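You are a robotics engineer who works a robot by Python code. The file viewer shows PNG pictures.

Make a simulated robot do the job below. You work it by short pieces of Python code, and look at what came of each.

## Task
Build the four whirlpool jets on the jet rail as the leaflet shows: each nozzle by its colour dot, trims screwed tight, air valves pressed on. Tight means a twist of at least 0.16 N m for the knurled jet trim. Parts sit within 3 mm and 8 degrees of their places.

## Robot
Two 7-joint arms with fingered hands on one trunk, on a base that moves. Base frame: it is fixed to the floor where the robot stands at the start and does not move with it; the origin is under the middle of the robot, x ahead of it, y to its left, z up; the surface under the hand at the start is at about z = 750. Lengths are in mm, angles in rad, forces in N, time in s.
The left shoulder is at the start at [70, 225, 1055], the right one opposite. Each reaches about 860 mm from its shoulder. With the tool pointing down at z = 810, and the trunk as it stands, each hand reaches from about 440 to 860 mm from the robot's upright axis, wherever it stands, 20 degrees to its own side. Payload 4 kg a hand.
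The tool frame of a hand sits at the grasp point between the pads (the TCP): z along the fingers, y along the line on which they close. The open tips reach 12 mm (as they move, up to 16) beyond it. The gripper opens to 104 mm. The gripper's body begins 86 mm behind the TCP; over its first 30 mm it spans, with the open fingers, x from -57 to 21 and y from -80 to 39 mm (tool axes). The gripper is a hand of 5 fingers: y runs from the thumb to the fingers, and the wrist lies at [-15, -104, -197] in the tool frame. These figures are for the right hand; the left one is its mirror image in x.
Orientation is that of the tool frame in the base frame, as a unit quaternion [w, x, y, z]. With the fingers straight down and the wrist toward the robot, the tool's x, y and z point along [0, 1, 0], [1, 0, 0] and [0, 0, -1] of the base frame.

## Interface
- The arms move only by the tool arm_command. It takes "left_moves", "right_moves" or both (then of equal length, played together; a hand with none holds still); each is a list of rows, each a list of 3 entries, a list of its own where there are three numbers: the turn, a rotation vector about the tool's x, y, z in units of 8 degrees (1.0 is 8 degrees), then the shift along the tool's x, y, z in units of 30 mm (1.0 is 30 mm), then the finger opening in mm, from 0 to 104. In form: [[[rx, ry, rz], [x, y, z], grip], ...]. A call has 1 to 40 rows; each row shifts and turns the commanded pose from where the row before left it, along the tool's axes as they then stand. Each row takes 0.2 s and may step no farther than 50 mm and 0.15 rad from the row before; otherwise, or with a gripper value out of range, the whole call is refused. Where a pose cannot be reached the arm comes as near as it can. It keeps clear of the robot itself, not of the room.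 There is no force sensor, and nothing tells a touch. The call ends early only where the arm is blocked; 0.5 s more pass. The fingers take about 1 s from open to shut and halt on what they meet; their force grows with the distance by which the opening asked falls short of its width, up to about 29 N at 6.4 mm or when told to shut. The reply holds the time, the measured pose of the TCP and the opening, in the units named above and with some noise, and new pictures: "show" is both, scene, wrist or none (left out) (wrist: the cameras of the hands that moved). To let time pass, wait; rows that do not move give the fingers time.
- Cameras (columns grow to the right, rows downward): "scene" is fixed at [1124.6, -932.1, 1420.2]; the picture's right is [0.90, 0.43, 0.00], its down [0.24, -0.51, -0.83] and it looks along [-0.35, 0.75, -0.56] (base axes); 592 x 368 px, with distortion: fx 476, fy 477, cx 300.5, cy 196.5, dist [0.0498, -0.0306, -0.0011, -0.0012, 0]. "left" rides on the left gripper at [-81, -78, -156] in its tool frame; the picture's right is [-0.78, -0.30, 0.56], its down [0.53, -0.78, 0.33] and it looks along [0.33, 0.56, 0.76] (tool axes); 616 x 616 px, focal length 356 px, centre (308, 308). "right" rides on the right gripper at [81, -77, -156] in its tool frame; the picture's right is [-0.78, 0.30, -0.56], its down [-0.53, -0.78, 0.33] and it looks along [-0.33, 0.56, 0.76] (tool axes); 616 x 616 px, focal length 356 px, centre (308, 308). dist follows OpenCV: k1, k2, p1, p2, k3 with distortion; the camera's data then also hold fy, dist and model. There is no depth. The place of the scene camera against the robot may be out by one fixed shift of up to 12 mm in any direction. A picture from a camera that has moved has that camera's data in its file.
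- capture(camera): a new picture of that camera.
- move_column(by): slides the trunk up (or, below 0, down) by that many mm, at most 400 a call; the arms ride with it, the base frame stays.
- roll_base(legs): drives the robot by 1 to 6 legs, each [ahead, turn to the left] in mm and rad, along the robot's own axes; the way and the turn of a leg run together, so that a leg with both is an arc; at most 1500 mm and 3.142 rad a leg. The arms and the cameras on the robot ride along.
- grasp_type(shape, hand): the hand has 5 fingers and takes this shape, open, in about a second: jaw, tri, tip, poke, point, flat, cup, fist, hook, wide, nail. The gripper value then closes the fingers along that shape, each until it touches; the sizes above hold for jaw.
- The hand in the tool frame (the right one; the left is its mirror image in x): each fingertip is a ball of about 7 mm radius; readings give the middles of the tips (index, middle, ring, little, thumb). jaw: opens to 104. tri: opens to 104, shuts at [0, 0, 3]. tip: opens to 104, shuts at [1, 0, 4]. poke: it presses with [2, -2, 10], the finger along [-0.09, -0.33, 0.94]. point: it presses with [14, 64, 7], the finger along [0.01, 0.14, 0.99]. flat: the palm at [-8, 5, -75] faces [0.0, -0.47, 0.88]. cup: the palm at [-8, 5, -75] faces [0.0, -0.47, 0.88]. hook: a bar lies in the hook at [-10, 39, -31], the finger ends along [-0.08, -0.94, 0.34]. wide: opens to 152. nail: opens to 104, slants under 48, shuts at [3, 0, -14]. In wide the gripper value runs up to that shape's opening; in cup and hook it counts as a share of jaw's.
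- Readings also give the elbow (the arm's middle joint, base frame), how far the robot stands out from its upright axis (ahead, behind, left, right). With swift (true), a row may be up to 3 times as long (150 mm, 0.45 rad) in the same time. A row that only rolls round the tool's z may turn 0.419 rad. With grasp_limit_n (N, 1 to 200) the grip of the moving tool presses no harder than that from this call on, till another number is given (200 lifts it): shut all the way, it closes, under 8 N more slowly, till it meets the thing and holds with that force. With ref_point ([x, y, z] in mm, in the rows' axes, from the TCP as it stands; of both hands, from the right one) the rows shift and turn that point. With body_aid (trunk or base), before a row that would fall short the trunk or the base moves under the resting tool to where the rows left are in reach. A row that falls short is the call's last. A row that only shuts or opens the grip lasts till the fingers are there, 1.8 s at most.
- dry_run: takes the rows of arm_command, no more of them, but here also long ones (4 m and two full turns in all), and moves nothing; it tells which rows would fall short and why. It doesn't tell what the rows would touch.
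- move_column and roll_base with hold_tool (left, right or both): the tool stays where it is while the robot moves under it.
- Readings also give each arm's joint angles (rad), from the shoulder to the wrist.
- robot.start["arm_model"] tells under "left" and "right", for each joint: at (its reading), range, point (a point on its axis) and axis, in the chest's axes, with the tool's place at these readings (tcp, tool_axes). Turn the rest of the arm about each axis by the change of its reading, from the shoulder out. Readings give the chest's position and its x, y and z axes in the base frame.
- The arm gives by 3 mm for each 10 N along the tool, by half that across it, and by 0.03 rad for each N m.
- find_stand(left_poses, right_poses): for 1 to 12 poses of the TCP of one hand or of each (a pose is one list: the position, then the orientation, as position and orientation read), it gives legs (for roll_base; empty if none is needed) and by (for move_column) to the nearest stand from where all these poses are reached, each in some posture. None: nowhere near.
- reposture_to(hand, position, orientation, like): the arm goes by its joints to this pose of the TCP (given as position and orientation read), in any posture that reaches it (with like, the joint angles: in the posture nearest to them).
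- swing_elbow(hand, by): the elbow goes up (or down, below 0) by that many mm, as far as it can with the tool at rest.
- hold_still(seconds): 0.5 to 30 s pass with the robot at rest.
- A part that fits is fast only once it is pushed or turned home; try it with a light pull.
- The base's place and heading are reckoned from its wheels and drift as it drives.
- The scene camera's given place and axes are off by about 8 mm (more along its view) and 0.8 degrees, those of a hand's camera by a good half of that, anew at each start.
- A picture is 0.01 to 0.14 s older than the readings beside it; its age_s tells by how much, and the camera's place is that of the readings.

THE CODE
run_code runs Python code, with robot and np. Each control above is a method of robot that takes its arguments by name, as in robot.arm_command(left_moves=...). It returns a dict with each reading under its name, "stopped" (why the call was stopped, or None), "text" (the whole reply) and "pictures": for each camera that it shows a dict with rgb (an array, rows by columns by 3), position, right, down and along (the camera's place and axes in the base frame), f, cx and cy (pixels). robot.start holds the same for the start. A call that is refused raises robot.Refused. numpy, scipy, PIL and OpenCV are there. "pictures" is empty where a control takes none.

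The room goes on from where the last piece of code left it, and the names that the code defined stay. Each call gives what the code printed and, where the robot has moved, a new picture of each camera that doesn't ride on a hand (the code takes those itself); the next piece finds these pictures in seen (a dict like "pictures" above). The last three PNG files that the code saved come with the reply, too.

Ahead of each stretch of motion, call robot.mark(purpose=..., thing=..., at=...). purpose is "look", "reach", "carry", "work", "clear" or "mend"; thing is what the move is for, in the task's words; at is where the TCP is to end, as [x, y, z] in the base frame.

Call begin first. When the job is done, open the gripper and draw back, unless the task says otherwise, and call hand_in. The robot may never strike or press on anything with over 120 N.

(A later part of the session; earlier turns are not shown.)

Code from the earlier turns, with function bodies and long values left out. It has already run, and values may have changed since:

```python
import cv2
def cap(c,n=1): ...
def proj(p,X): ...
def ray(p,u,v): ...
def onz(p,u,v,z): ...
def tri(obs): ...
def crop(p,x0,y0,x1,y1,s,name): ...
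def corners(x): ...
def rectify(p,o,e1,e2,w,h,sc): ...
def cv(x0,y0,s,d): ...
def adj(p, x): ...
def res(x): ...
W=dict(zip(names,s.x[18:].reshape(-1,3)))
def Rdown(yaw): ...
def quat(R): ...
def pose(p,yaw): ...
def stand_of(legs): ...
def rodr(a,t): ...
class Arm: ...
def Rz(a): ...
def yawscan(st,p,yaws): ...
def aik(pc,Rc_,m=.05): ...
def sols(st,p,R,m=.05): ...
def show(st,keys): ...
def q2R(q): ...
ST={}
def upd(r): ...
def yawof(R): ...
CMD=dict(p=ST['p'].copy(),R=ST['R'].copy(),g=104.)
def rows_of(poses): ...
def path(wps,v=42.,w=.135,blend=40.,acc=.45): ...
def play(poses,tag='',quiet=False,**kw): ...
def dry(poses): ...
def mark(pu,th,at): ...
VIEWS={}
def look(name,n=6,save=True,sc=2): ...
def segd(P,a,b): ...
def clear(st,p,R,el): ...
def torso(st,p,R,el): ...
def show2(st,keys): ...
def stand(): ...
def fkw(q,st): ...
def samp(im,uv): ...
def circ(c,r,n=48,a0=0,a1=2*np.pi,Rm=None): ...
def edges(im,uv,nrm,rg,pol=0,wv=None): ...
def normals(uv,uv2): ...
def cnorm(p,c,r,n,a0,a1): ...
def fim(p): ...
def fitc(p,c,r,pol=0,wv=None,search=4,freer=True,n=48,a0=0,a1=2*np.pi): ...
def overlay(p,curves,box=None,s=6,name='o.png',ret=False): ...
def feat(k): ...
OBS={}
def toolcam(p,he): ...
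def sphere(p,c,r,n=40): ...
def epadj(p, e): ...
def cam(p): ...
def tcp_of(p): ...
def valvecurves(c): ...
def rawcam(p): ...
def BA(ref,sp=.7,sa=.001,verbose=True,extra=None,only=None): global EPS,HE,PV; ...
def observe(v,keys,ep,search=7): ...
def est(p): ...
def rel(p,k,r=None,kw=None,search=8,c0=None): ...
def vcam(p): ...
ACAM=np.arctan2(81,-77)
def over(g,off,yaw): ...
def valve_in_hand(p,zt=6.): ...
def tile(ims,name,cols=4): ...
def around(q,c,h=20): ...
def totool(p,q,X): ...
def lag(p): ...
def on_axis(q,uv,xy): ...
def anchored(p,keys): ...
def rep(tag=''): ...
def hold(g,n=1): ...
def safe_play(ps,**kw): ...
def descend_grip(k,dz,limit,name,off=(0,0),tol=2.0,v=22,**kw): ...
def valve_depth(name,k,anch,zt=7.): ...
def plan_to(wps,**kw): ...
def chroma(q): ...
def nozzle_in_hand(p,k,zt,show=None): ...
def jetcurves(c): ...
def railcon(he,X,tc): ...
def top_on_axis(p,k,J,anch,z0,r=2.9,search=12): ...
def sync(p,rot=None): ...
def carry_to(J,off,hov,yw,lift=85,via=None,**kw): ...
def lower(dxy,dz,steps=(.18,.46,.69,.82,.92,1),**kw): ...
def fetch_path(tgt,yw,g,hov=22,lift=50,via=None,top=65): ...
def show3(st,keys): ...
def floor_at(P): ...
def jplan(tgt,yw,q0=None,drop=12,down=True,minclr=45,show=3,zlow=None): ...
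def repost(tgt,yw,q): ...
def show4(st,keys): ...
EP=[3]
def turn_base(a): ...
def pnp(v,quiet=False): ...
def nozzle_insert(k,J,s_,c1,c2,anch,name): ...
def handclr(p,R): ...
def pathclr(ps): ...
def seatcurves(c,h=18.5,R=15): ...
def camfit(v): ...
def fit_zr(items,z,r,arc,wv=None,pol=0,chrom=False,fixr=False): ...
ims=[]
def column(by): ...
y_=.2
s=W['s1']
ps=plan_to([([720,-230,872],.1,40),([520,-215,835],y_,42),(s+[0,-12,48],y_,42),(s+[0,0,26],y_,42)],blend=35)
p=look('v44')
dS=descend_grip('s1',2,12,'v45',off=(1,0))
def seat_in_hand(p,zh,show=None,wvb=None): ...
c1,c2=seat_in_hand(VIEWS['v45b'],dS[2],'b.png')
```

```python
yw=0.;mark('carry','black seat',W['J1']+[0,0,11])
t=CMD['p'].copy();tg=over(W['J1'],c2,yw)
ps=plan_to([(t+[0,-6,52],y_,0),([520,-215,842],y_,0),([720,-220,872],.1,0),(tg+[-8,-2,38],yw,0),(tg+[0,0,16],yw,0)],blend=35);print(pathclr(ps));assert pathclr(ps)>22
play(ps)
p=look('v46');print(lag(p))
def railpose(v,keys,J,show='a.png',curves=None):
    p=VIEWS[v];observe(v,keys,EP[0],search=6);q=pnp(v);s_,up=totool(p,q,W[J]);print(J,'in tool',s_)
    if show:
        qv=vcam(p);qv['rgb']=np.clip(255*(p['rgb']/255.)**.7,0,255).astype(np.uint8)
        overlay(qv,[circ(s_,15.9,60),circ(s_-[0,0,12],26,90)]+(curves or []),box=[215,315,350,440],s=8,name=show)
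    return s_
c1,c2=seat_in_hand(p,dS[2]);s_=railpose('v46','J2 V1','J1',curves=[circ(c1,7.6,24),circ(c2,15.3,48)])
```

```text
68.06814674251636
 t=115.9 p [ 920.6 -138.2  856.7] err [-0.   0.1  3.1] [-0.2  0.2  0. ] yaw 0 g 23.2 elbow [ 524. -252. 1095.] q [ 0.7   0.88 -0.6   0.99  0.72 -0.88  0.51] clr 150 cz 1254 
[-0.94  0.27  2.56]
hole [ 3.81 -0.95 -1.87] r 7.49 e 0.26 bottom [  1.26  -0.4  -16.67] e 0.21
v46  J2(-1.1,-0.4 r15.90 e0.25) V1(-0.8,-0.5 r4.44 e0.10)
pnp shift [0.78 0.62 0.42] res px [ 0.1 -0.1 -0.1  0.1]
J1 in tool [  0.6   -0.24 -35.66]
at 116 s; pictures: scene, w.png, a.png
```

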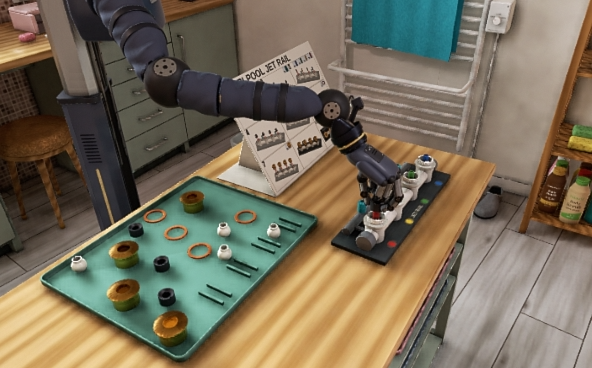

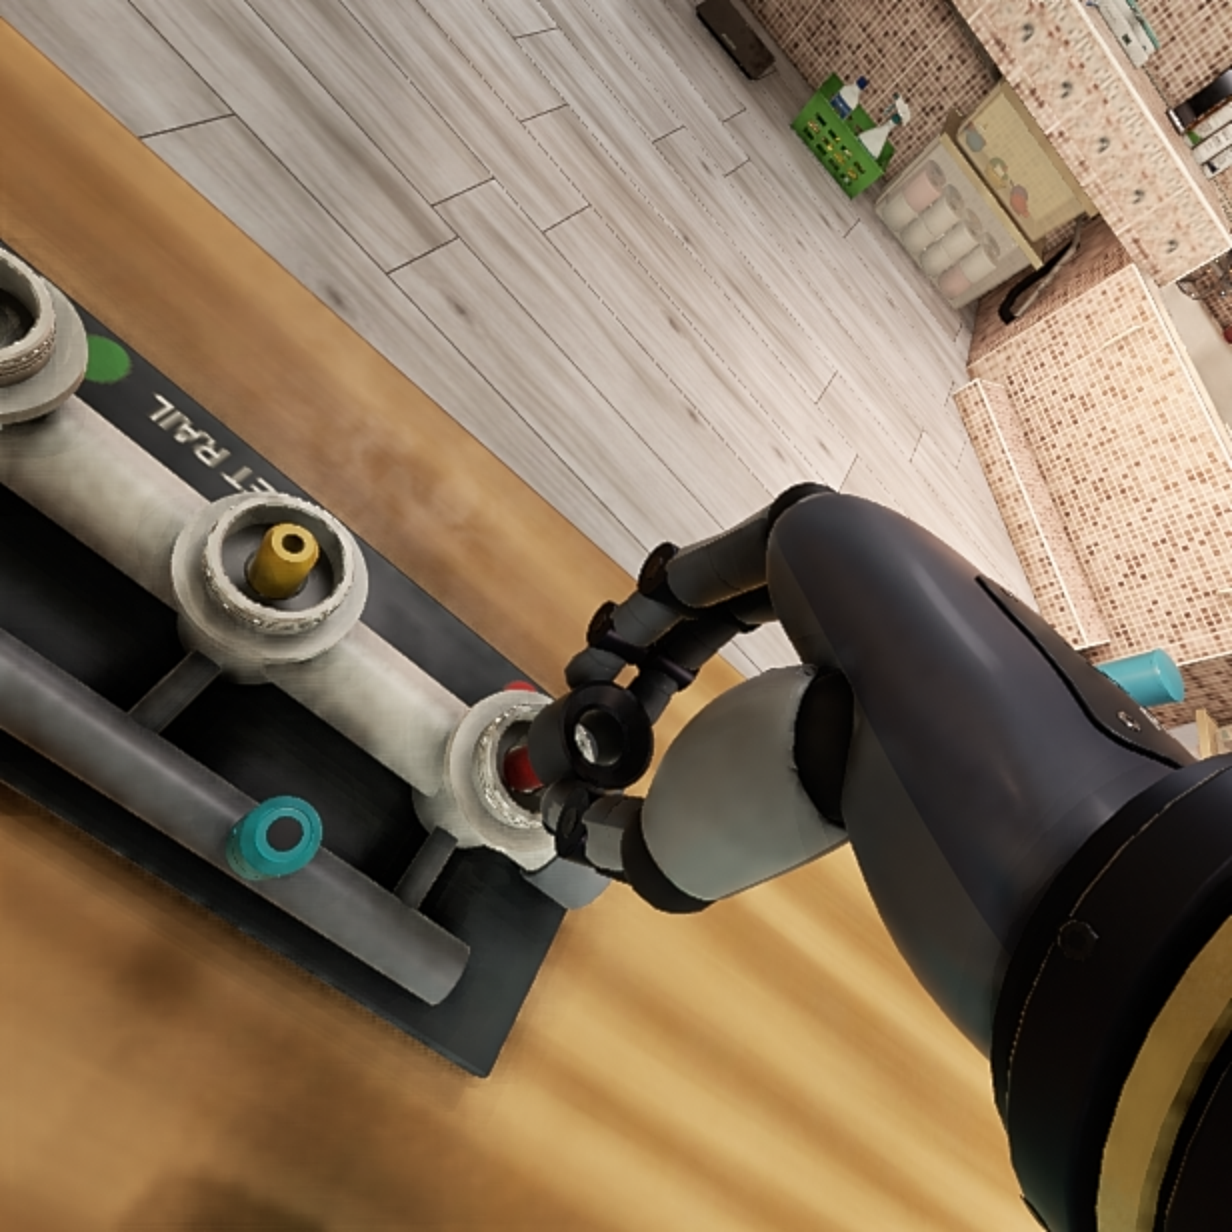

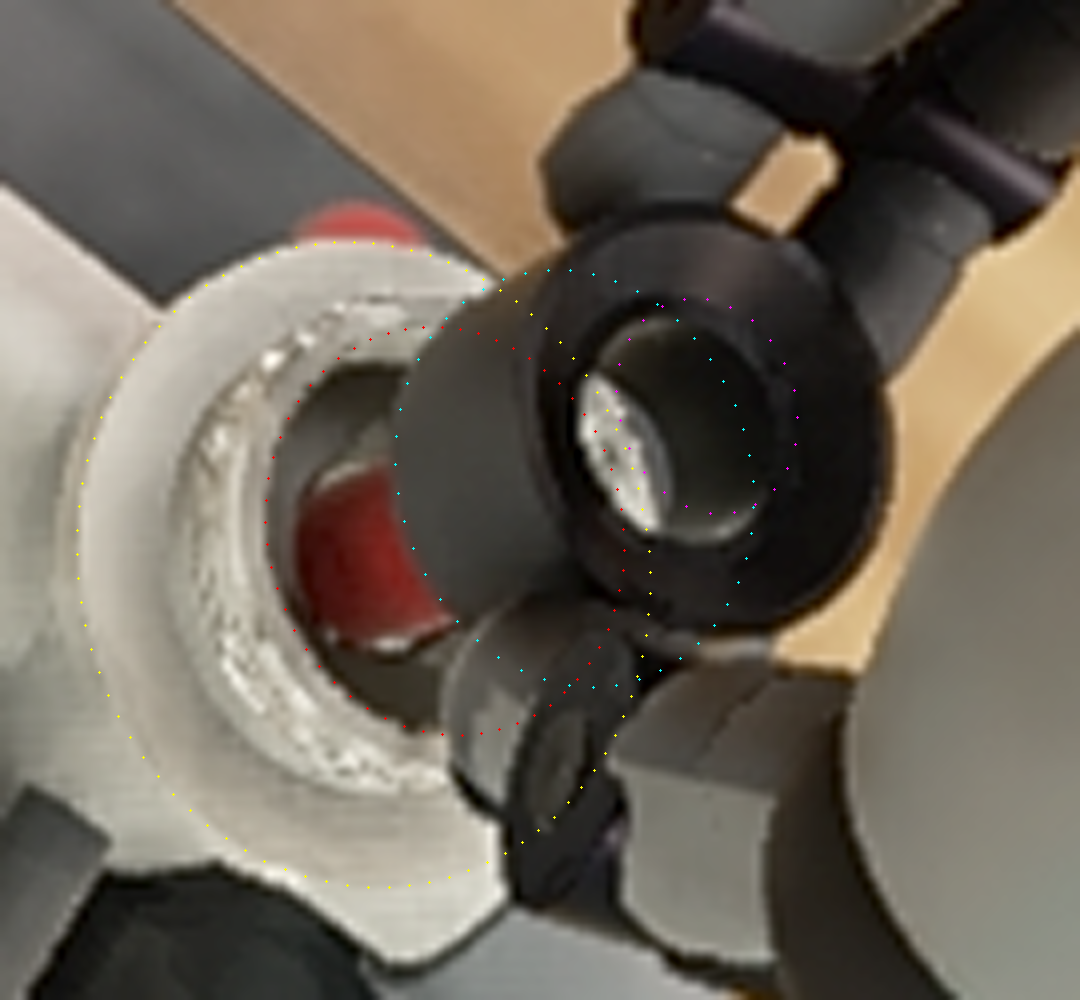

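```python
l0=lag(p);lower((s_-c2)[:2],-s_[2]-10.8,steps=(.2,.45,.65,.78,.9,1))
p=look('v47',save=False);print(lag(p)-l0);s_=railpose('v47','J2 V1','J1')
```

```text
t=117.5 p [ 920.6 -136.3  834.4] err [0.6 1.8 5.6] [-0.4 -0.2 -0.2] yaw -0 g 23.5 elbow [ 526. -243. 1088.] q [ 0.69  0.84 -0.61  0.93  0.7  -0.82  0.5 ] clr 141 cz 1254 
[1.   1.23 2.89]
v47  J2(-0.4,0.6 r16.30 e0.21) V1(-0.5,0.5 r4.42 e0.07)
pnp shift [ 0.51 -0.55 -0.22] res px [ 0.  0. -0. -0.]
J1 in tool [  0.19  -0.63 -13.05]
at 118 s; pictures: scene, a.png
```

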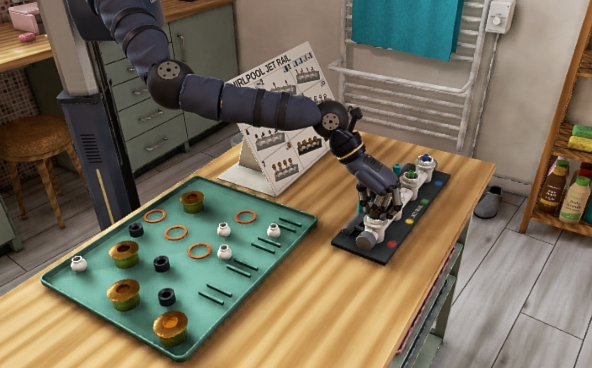

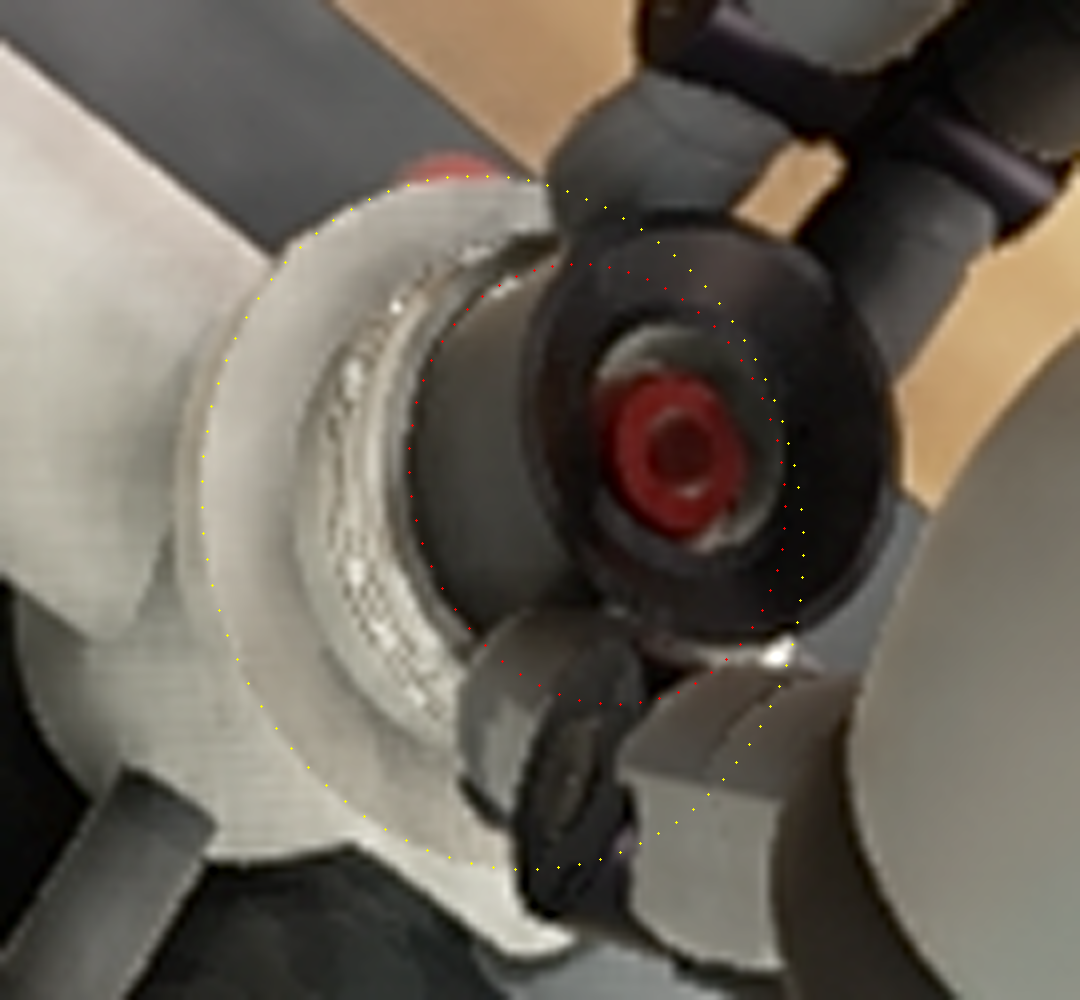

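```python
mark('clear','black seat',CMD['p']+[0,0,40])
play([(CMD['p']+[0,0,2.5],CMD['R'],42)])
def seat_check(name,keys,J):
    p=look(name,save=False);s_=railpose(name,keys,J,show=None);qv=vcam(p);qv['rgb']=np.clip(255*(p['rgb']/255.)**.6,0,255).astype(np.uint8)
    overlay(qv,[circ(s_+[0,0,6.6],15.2,60),circ(s_+[0,0,10],2.9,20),circ(s_-[0,0,12],26,90)],box=[225,320,345,430],s=8,name='a.png');return p
p=seat_check('v48','J2 V1','J1')
```

```text
t=118.2 p [ 919.8 -136.6  834.1] err [-0.2  1.5  2.8] [-0.4 -0.1  0. ] yaw 0 g 26.7 elbow [ 522. -245. 1086.] q [ 0.69  0.84 -0.61  0.94  0.7  -0.83  0.5 ] clr 141 cz 1254 
v48  J2(0.1,0.3 r16.09 e0.21) V1(0.1,0.3 r4.42 e0.08)
pnp shift [-0.08 -0.28 -0.02] res px [-0.  0.  0. -0.]
J1 in tool [  1.27  -0.45 -12.3 ]
at 118 s; pictures: scene, a.png
```

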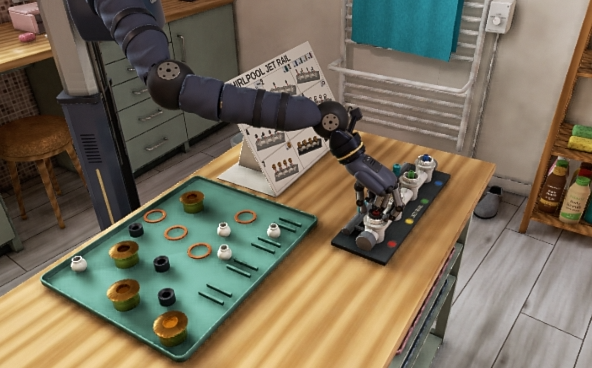

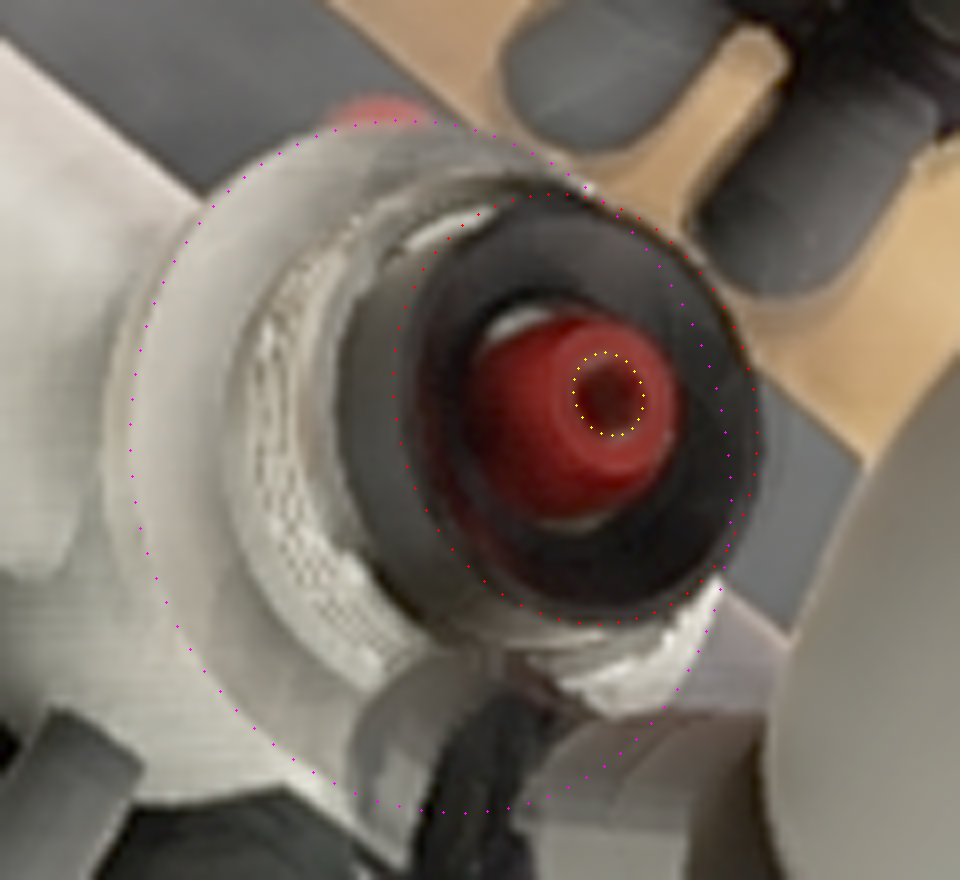

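```python
sync(p);mark('reach','black seat',W['s2']+[0,0,2])
t=CMD['p'].copy();y_=.7;s=W['s2']
play(plan_to([(t+[0,0,40],yw,42),([700,-235,865],.25,42),(s+[15,5,58],y_,42),(s+[0,0,26],y_,42)],blend=35))
p=look('v49',save=False);print(lag(p),rel(p,'s2'))
dS=descend_grip('s2',1.5,12,'v50',off=(.7,.3))
c1,c2=seat_in_hand(VIEWS['v50b'],dS[2]);assert np.linalg.norm((c1-c2)[:2])<1.5
yw=0.05;mark('carry','black seat',W['J2']+[0,0,13])
t=CMD['p'].copy();tg=over(W['J2'],c2,yw)
play(plan_to([(t+[0,0,62],y_,0),([740,-200,868],.25,0),(tg+[-10,-6,36],yw,0),(tg+[0,0,15],yw,0)],blend=35))
p=look('v51',save=False);print(lag(p))
def seat_in_hand2(p,c1,c2):
    q=vcam(p);b,r2,e2=fitc(q,c2,15.3,search=3,freer=False,a0=ACAM-1.3,a1=ACAM+.6,n=24)
    t,r1,e1=fitc(q,c1+[0,0,3.4],15.2,search=3,freer=False,pol=1,a0=ACAM+1.5,a1=ACAM+4.4,n=30);print('top',t,'e %.2f'%e1,'bottom',b,'e %.2f'%e2);return t,b
t1,b1=seat_in_hand2(p,c1,c2);s_=railpose('v51','J1 J3 V1','J2',show='b.png',curves=[circ(t1,15.2,48),circ(b1,15.3,48)])
```

```text
t=122.2 p [ 426.6 -330.4  794. ] err [ 2.1 -0.8 -0.4] [-0.1 -0.2 -0. ] yaw 40 g 43.1 elbow [ 153. -418. 1225.] q [ 1.63  2.49 -2.52  1.89 -0.91  0.38  1.59] clr 256 cz 1256 
[ 1.88 -1.99 -0.05] (array([ 424.88, -329.49,  768.38]), array([ 423.01, -327.5 ,  768.43]), np.float64(7.656947855883743), np.float64(0.06654462688298735))
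part in tool frame [ 1.96 -0.74  0.13] r 7.70 e 0.09 lag [ 1.7  -1.61 -1.68]
 t=124.5 p [ 424.1 -328.6  767.8] err [ 1.4 -0.4 -2.1] [-0.  -0.1 -0. ] yaw 40 g 26.6 elbow [ 140. -409. 1186.] q [ 1.75  2.54 -2.56  1.83 -1.05  0.42  1.66] clr 261 cz 1254 
[[8.8, 16.3, 3.5], [-8.7, 17.1, 2.8], [-25.2, -6.7, -57.9], [-36.6, -7.8, -64.3], [0.3, -20.6, 2.3]]
hole [ 0.65 -0.82  0.13] r 7.72 e 0.07 bottom [  0.57  -0.55 -14.67] e 0.08
 t=128.4 p [934.5 -43.  849.2] err [ 0.5 -0.8 -1.3] [-0.1  0.1  0.1] yaw 3 g 22.6 elbow [ 550. -188. 1093.] q [ 0.85  0.7  -0.72  0.85  0.64 -0.88  0.55] clr 106 cz 1253 
[ 0.25 -1.17 -1.3 ]
top [ 1.74 -2.08  3.53] e 0.14 bottom [  1.12  -1.62 -14.67] e 0.10
v51  J1(-3.2,-0.5 r16.11 e0.21) J3(-0.7,-0.1 r16.25 e0.13) V1(-0.9,-0.3 r4.39 e0.09)
pnp shift [ 0.86 -0.32 -0.26] res px [ 0.4 -1.7  0.6  0.1 -0.9  1.3]
J2 in tool [ -1.01   0.4  -28.11]
at 128 s; pictures: scene, a.png, b.png
```

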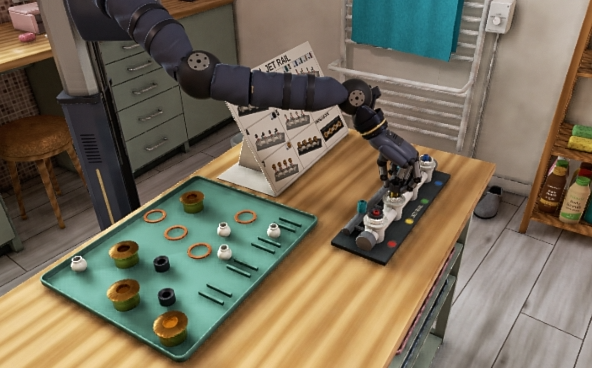

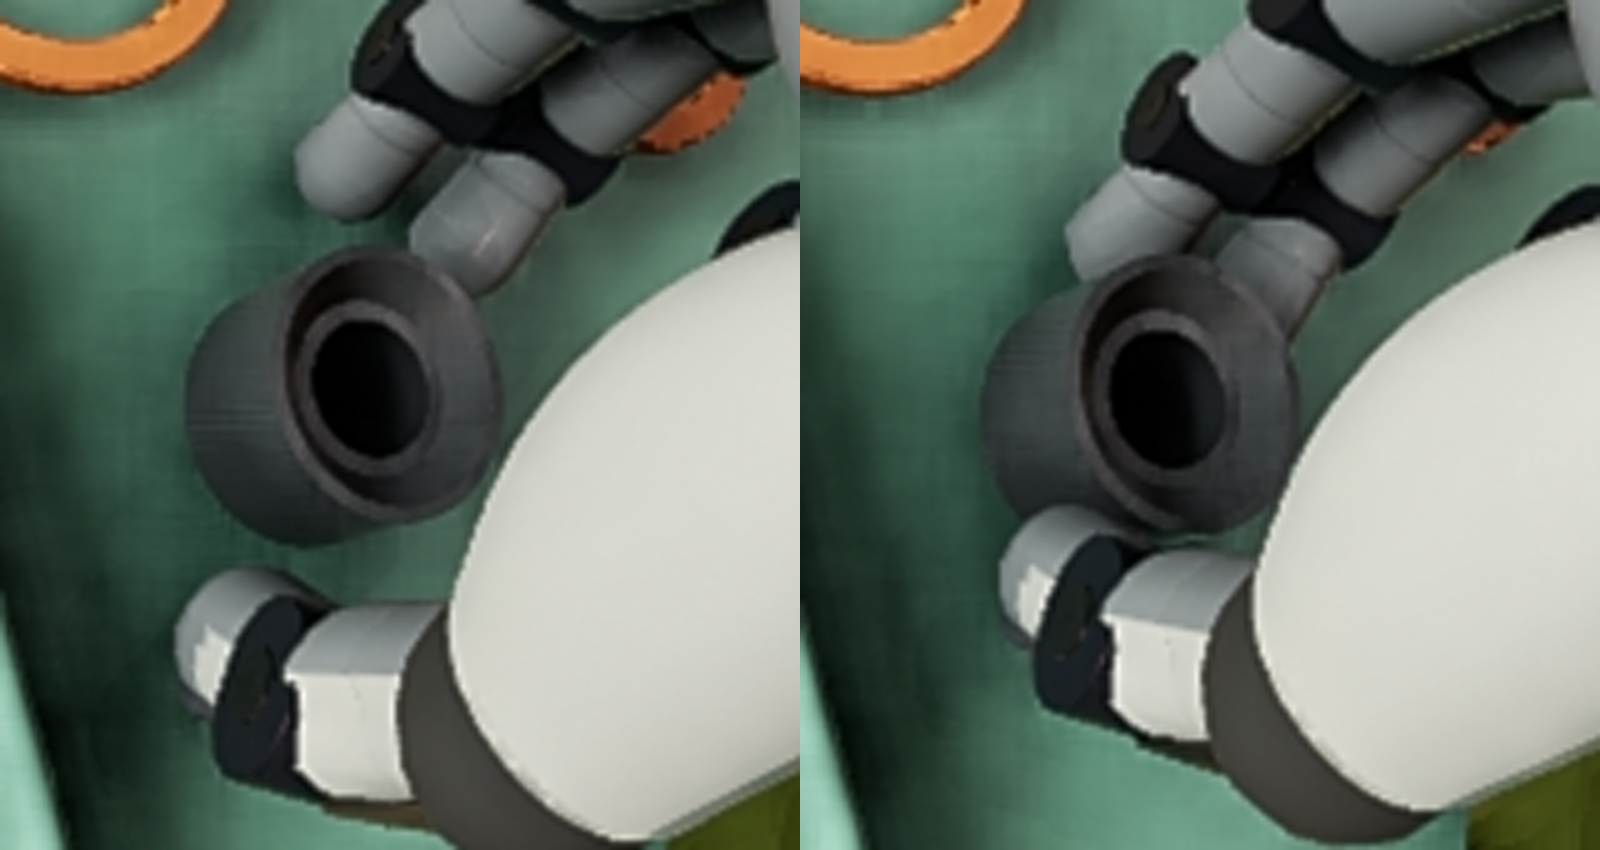

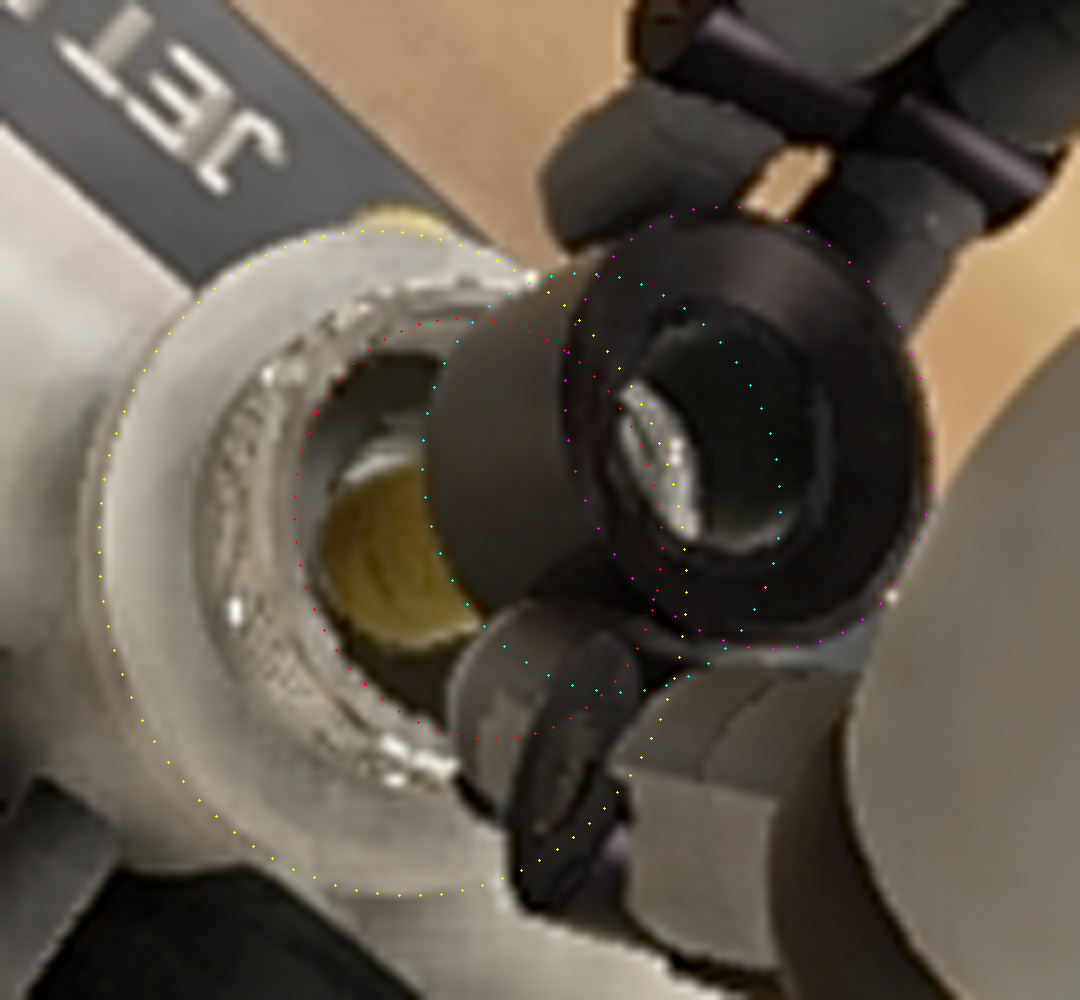

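```python
del OBS['v51']['J1'];s_=railpose('v51','J3 V1','J2',show=None)
def seat_insert(J,s_,b,keys,name):
    l0=lag(VIEWS[list(VIEWS)[-1]]);lower((s_-b)[:2],-s_[2]-12.8,steps=(.2,.5,.75,.9,1))
    p=look(name+'a',save=False);print('lag change',lag(p)-l0);s2=railpose(name+'a',keys,J,show='b.png')
    if s2[2]<-15.5: raise RuntimeError('stands high')
    mark('clear','black seat',CMD['p']+[0,0,40]);play(hold(42),quiet=True);return seat_check(name+'b',keys,J)
p=seat_insert('J2',s_,np.array([.8,-1.3,0]),'J3 V1','v52')
```

```text
v51  J3(-0.7,-0.1 r16.25 e0.13) V1(-0.9,-0.3 r4.39 e0.09)
pnp shift [ 0.84  0.12 -0.21] res px [-0.  0. -0. -0.]
J2 in tool [ -0.46   0.53 -28.17]
 t=129.6 p [934.2 -40.6 834.7] err [ 1.6 -0.1 -0.4] [-0.1 -0.1  0.1] yaw 3 g 22.8 elbow [ 548. -179. 1089.] q [ 0.84  0.67 -0.72  0.82  0.62 -0.84  0.55] clr 97 cz 1253 
lag change [0.62 0.79 1.95]
v52a  J3(-0.9,0.2 r16.06 e0.30) V1(-0.5,0.3 r4.41 e0.07)
pnp shift [ 0.67 -0.12  0.31] res px [ 0. -0. -0.  0.]
J2 in tool [  0.41  -1.65 -15.28]
v52b  J3(-0.1,-0.0 r16.32 e0.18) V1(-0.1,-0.4 r4.39 e0.07)
pnp shift [ 0.26  0.14 -0.3 ] res px [ 0.  0. -0. -0.]
J2 in tool [  0.75  -1.44 -12.56]
at 131 s; pictures: scene, b.png, a.png
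```

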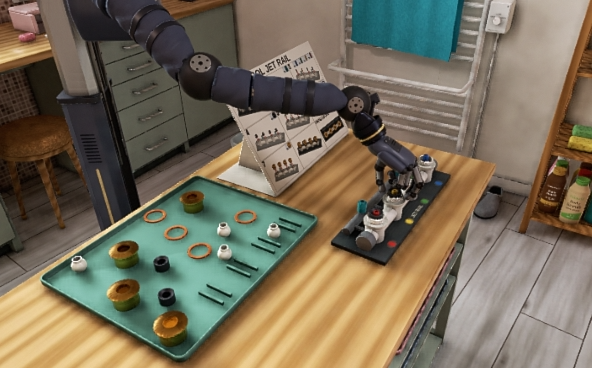

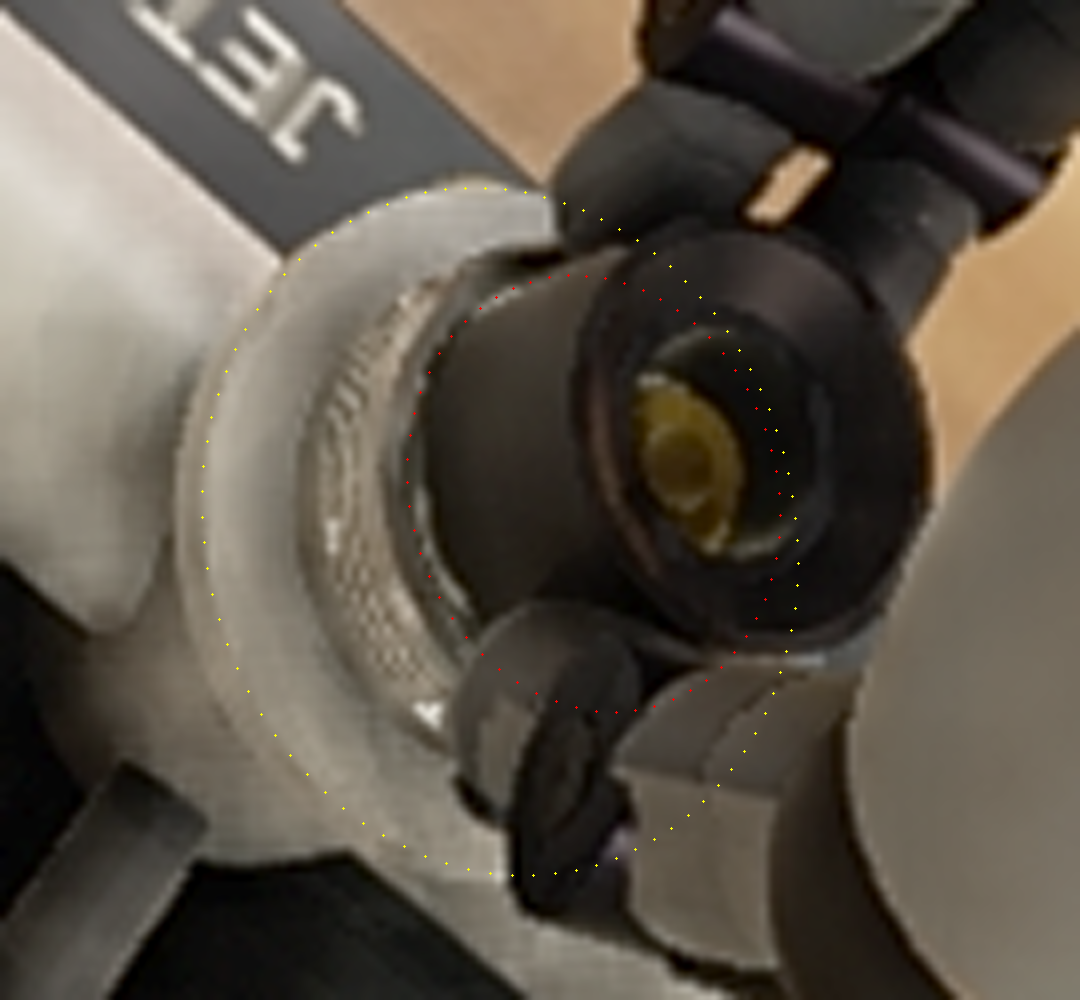

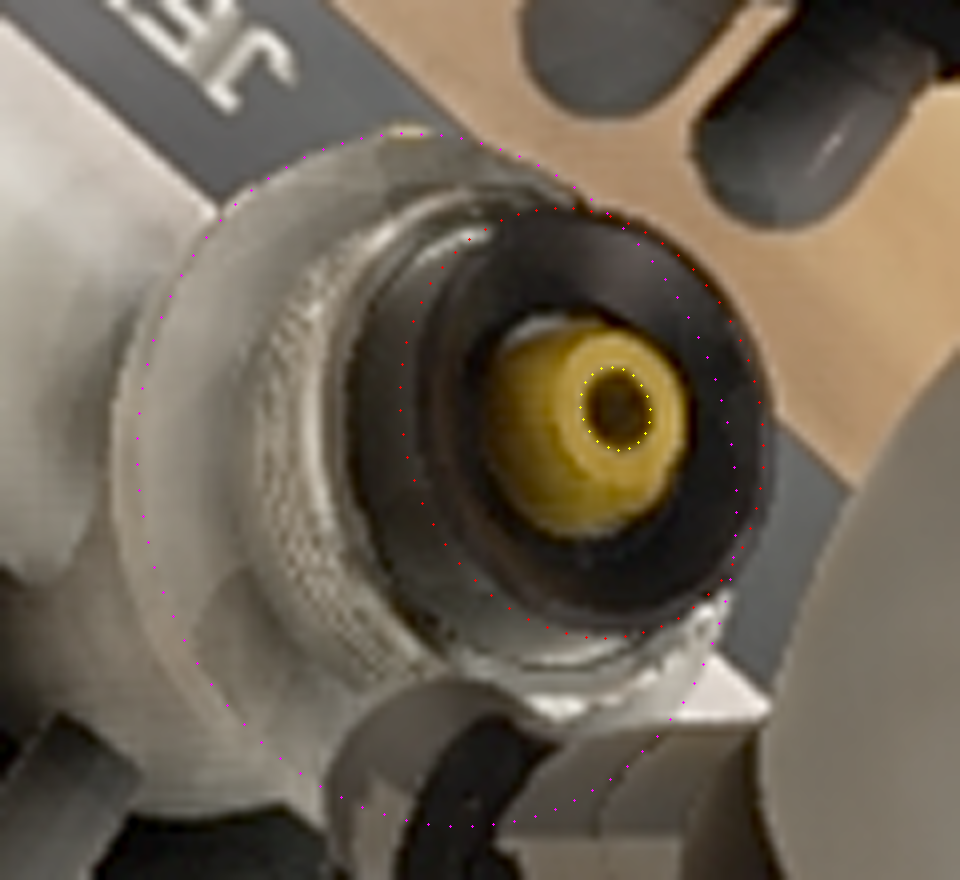

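```python
sync(p);mark('reach','black seat',W['s3']+[0,0,2])
t=CMD['p'].copy();y_=-.5;s=W['s3']
play(plan_to([(t+[0,0,40],yw,42),([760,-200,865],-.2,42),(s+[12,10,56],y_,42),(s+[0,0,26],y_,42)],blend=35))
p=look('v53',save=False);print(lag(p),rel(p,'s3'))
dS=descend_grip('s3',2.5,12,'v54',off=(.7,.3))
c1,c2=seat_in_hand(VIEWS['v54b'],dS[2]);assert np.linalg.norm((c1-c2)[:2])<1.5
def before_turn(tg,a):
    b=np.r_[ST['r']['robot x, y, heading'][:2],0];return Rz(-a)@(np.array(tg)-b)+b
mark('carry','black seat',W['J3']+[0,0,13]);a=.46
t=CMD['p'].copy();tg=over(W['J3'],c2,.05);pre=before_turn(tg+[0,0,30],a);print(pre)
play(plan_to([(t+[0,0,70],y_,0),(pre,.05-a,0)],blend=45))
s0=stand();qq=ST['r']['right_joint angles']
for f_ in np.linspace(0,1,5):
    s_=np.array(s0)+[0,0,a*f_,0];T=fkw(qq,s_);print(T[0],T[2],clear(s_,*T))
```

```text
t=134.6 p [ 547.5 -399.9  793.1] err [-2.4 -2.1 -1.3] [ 0.1 -0.1  0.1] yaw -29 g 42.2 elbow [ 434. -396. 1301.] q [-0.    1.77 -1.46  1.9  -0.36 -0.72  2.91] clr 204 cz 1253 
[-2.09 -1.22 -0.27] (array([ 549.86, -398.76,  768.38]), array([ 551.95, -397.54,  768.65]), np.float64(7.693102605547747), np.float64(0.05911467101911539))
part in tool frame [ 0.1  -0.95 -4.34] r 7.78 e 0.08 lag [-0.81 -0.75  1.57]
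 t=137.2 p [ 550.4 -398.7  772. ] err [-0.8 -1.2  0.9] [-0.1 -0.1  0.1] yaw -29 g 21.5 elbow [ 432. -398. 1279.] q [-0.    1.7  -1.46  1.84 -0.35 -0.73  2.89] clr 202 cz 1253 
[[8.4, 16.5, 3.4], [-9.2, 16.7, 4.0], [-25.1, -7.0, -60.5], [-36.0, -7.5, -66.1], [-0.1, -20.7, 2.7]]
hole [ 1.51 -0.83 -4.34] r 7.80 e 0.09 bottom [  1.26  -0.74 -19.14] e 0.07
[ 858.15 -323.43  869.95]
 t=140.1 p [ 858.  -324.3  871.4] err [-0.2 -0.9  1.5] [0.  0.  0.1] yaw -23 g 21.6 elbow [ 545. -290. 1300.] q [-1.18  2.07  0.05  1.2   1.24 -0.27  1.58] clr 258 cz 1256 
[ 857.22 -323.52  872.18] [ 546.8  -287.99 1299.26] 256.5695596478346
[ 895.28 -234.23  872.18] [ 582.84 -234.56 1299.26] 235.9048746752133
[ 922.84 -141.17  872.18] [ 612.5  -177.34 1299.26] 220.2156407026353
[939.54 -45.55 872.18] [ 635.4  -117.1  1299.26] 210.97520370811867
[945.16  51.34 872.18] [ 651.24  -54.63 1299.26] 208.60660615684066
at 140 s; pictures: scene, a.png
```

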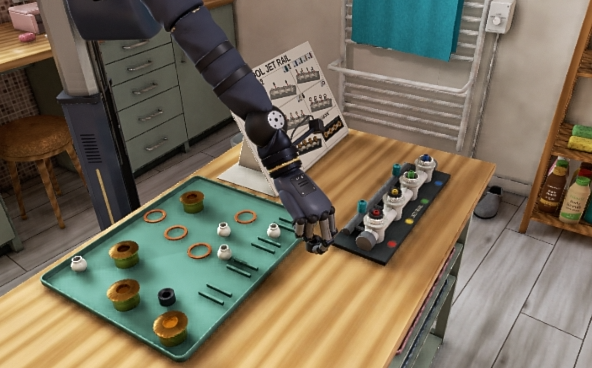

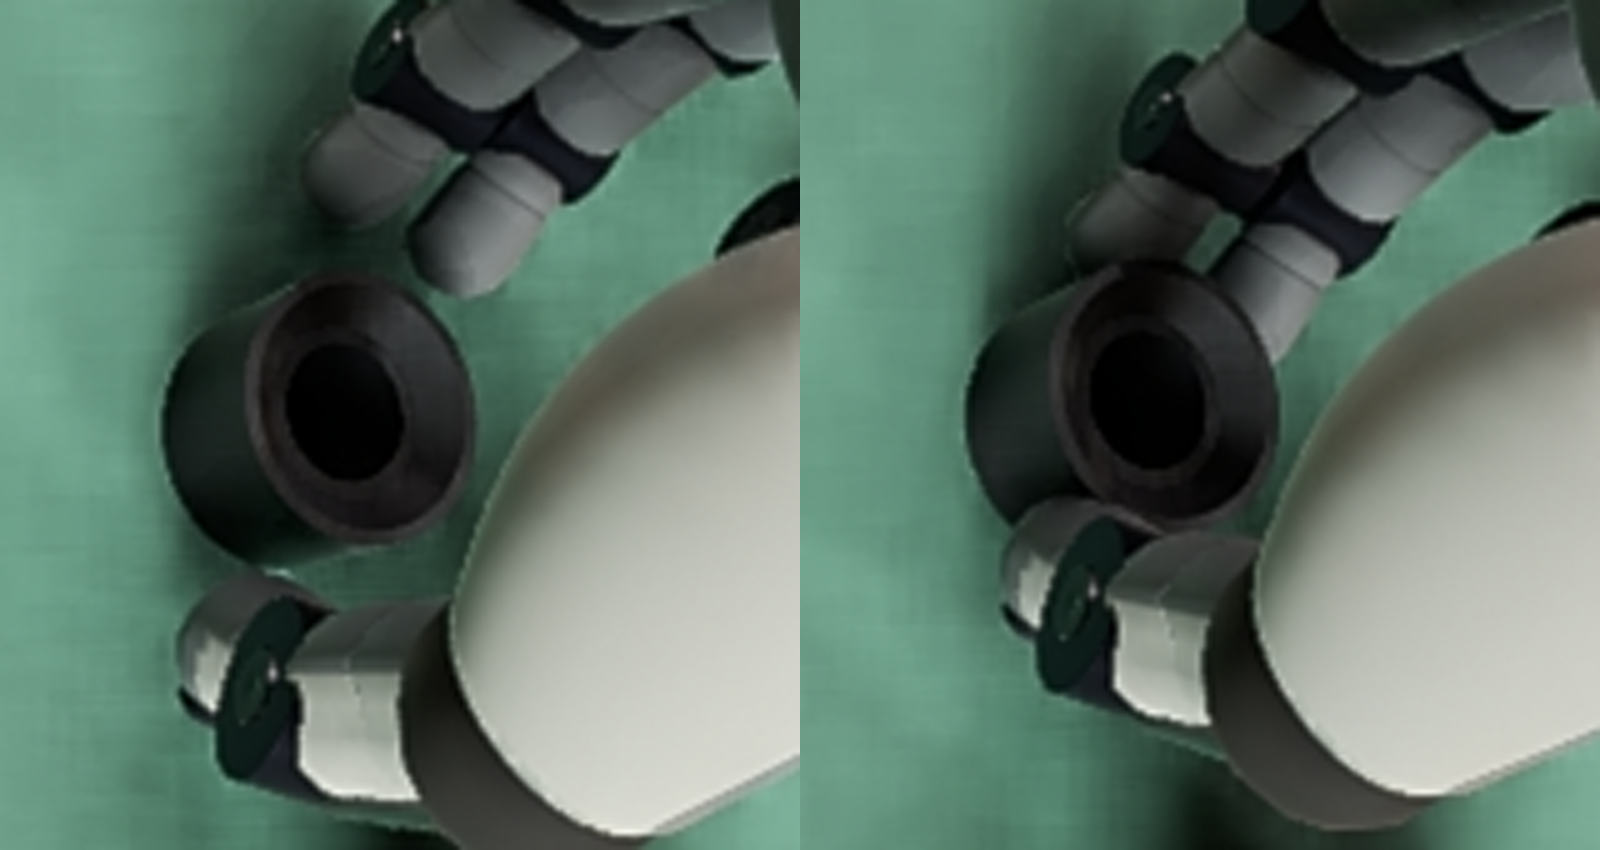

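```python
turn_base(a)
yw=yawof(CMD['R']);tg=over(W['J3'],c2,yw)
play(plan_to([(tg+[0,0,15],yw,0)],v=22))
p=look('v55');print(lag(p))
t1,b1=seat_in_hand2(p,c1,c2);s_=railpose('v55','J4 V2','J3',show='b.png',curves=[circ(t1,15.2,48),circ(b1,15.3,48)])
```

```text
base [100.7, 56.1, 0.97]
 t=142.0 p [945.3  52.8 869.8] err [ 0.2 -0.2 -0.5] [-0.3 -0.2  0. ] yaw 3 g 21.7 elbow [ 653.  -51. 1302.] q [-1.17  2.08  0.04  1.2   1.21 -0.27  1.62] clr 210 cz 1256 
right hand would fall short: row 1, 2 (row 1: joint 1 at its end (1 is at the shoulder); short by 8.0 mm and 0.0 rad; another posture of the arm reaches the last pose; with body_aid the robot looks for a place from which the rows are in reach)
right fingertips at the last pose, as now bent (base frame): [[964.0, 64.0, 852.0], [965.0, 47.0, 852.0], [945.0, 29.0, 921.0], [943.0, 17.0, 926.0], [927.0, 53.0, 853.0]]
Traceback (most recent call last):
  File "code85", line 4, in <module>
    play(plan_to([(tg+[0,0,15],yw,0)],v=22))
         ~~~~~~~^^^^^^^^^^^^^^^^^^^^^^^^^^^
  File "code46", line 4, in plan_to
    if not txt.startswith('every row'): print(txt);raise RuntimeError('not in reach')
                                                   ^^^^^^^^^^^^^^^^^^^^^^^^^^^^^^^^^^
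RuntimeError: not in reach
at 142 s; pictures: scene
```

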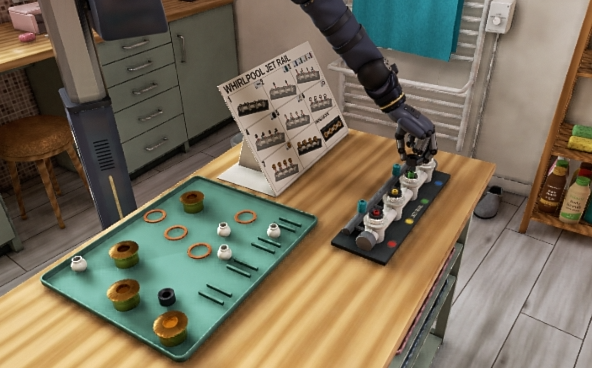

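```python
r=upd(robot.move_column(by=-52,hold_tool='right'));p=look('col',n=1,save=False);t,R=est(p);CMD['p']=t;CMD['R']=Rdown(yawof(R));rep()
yw=yawof(CMD['R']);tg=over(W['J3'],c2,yw)
print(dry(path([(tg+[0,0,-7],yw,0)],v=22)))
play(plan_to([(tg+[0,0,15],yw,0)],v=22))
p=look('v55');print(lag(p))
t1,b1=seat_in_hand2(p,c1,c2);s_=railpose('v55','J4 V2','J3',show='b.png',curves=[circ(t1,15.2,48),circ(b1,15.3,48)])
```

```text
t=142.5 p [946.7  54.2 870.9] err [ 0.8  0.2 -0.8] [-0.2 -0.2  0. ] yaw 3 g 21.7 elbow [ 653.  -51. 1302.] q [-1.17  2.08  0.04  1.2   1.21 -0.27  1.62] clr 209 cz 1256 
right hand would fall short: row 1, 2, 3 (row 1: joint 1 at its end (1 is at the shoulder); short by 9.0 mm and 0.0 rad; another posture of the arm reaches the last pose; with body_aid the robot looks for a place from which the rows are in reach)
right fingertips at the last pose, as now bent (base frame): [[963.0, 63.0, 829.0], [964.0, 46.0, 829.0], [944.0, 28.0, 898.0], [942.0, 16.0, 903.0], [927.0, 52.0, 830.0]]
right hand would fall short: row 1, 2 (row 1: joint 1 at its end (1 is at the shoulder); short by 8.0 mm and 0.0 rad; another posture of the arm reaches the last pose; with body_aid the robot looks for a place from which the rows are in reach)
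right fingertips at the last pose, as now bent (base frame): [[963.0, 63.0, 851.0], [964.0, 46.0, 851.0], [944.0, 28.0, 920.0], [942.0, 16.0, 925.0], [927.0, 52.0, 852.0]]
Traceback (most recent call last):
  File "code86", line 5, in <module>
    play(plan_to([(tg+[0,0,15],yw,0)],v=22))
         ~~~~~~~^^^^^^^^^^^^^^^^^^^^^^^^^^^
  File "code46", line 4, in plan_to
    if not txt.startswith('every row'): print(txt);raise RuntimeError('not in reach')
                                                   ^^^^^^^^^^^^^^^^^^^^^^^^^^^^^^^^^^
RuntimeError: not in reach
at 143 s; pictures: scene
```

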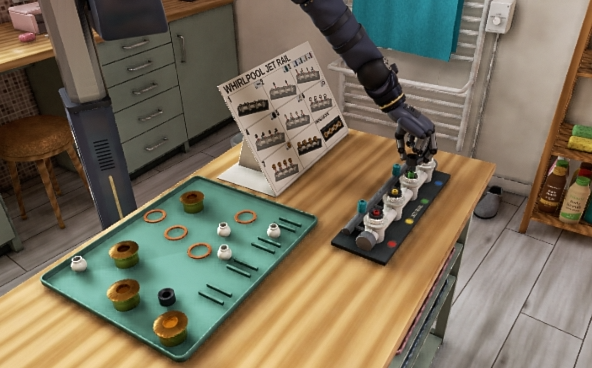

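```python
print(r['text'][-120:])
column(-14)
p=look('v55');print(lag(p))
t1,b1=seat_in_hand2(p,c1,c2);s_=railpose('v55','J4 V2','J3',show='b.png',curves=[circ(t1,15.2,48),circ(b1,15.3,48)])
```

```text
est position: [102.2, 51.5, 1256.0]
chest axes: [[0.5652, 0.825, 0.0], [-0.825, 0.5652, 0.0006], [0.0005, -0.0004, 1.0]]
 t=143.4 p [945.2  52.7 857.6] err [ 0.3  0.5 -0.3] [-0.3 -0.2  0. ] yaw 3 g 21.7 elbow [ 654.  -53. 1287.] q [-1.17  2.08  0.04  1.2   1.2  -0.27  1.62] clr 195 cz 1242 
[0. 0. 0.]
top [ 1.97 -1.83 -0.94] e 0.11 bottom [  1.37  -1.09 -19.14] e 0.14
v55  J4(-0.6,-1.4 r15.96 e0.32) V2(-0.3,-1.3 r4.43 e0.09)
pnp shift [0.26 1.37 0.44] res px [ 0.  -0.1 -0.   0.1]
J3 in tool [  3.18  -1.12 -37.55]
at 143 s; pictures: scene, w.png, b.png
```

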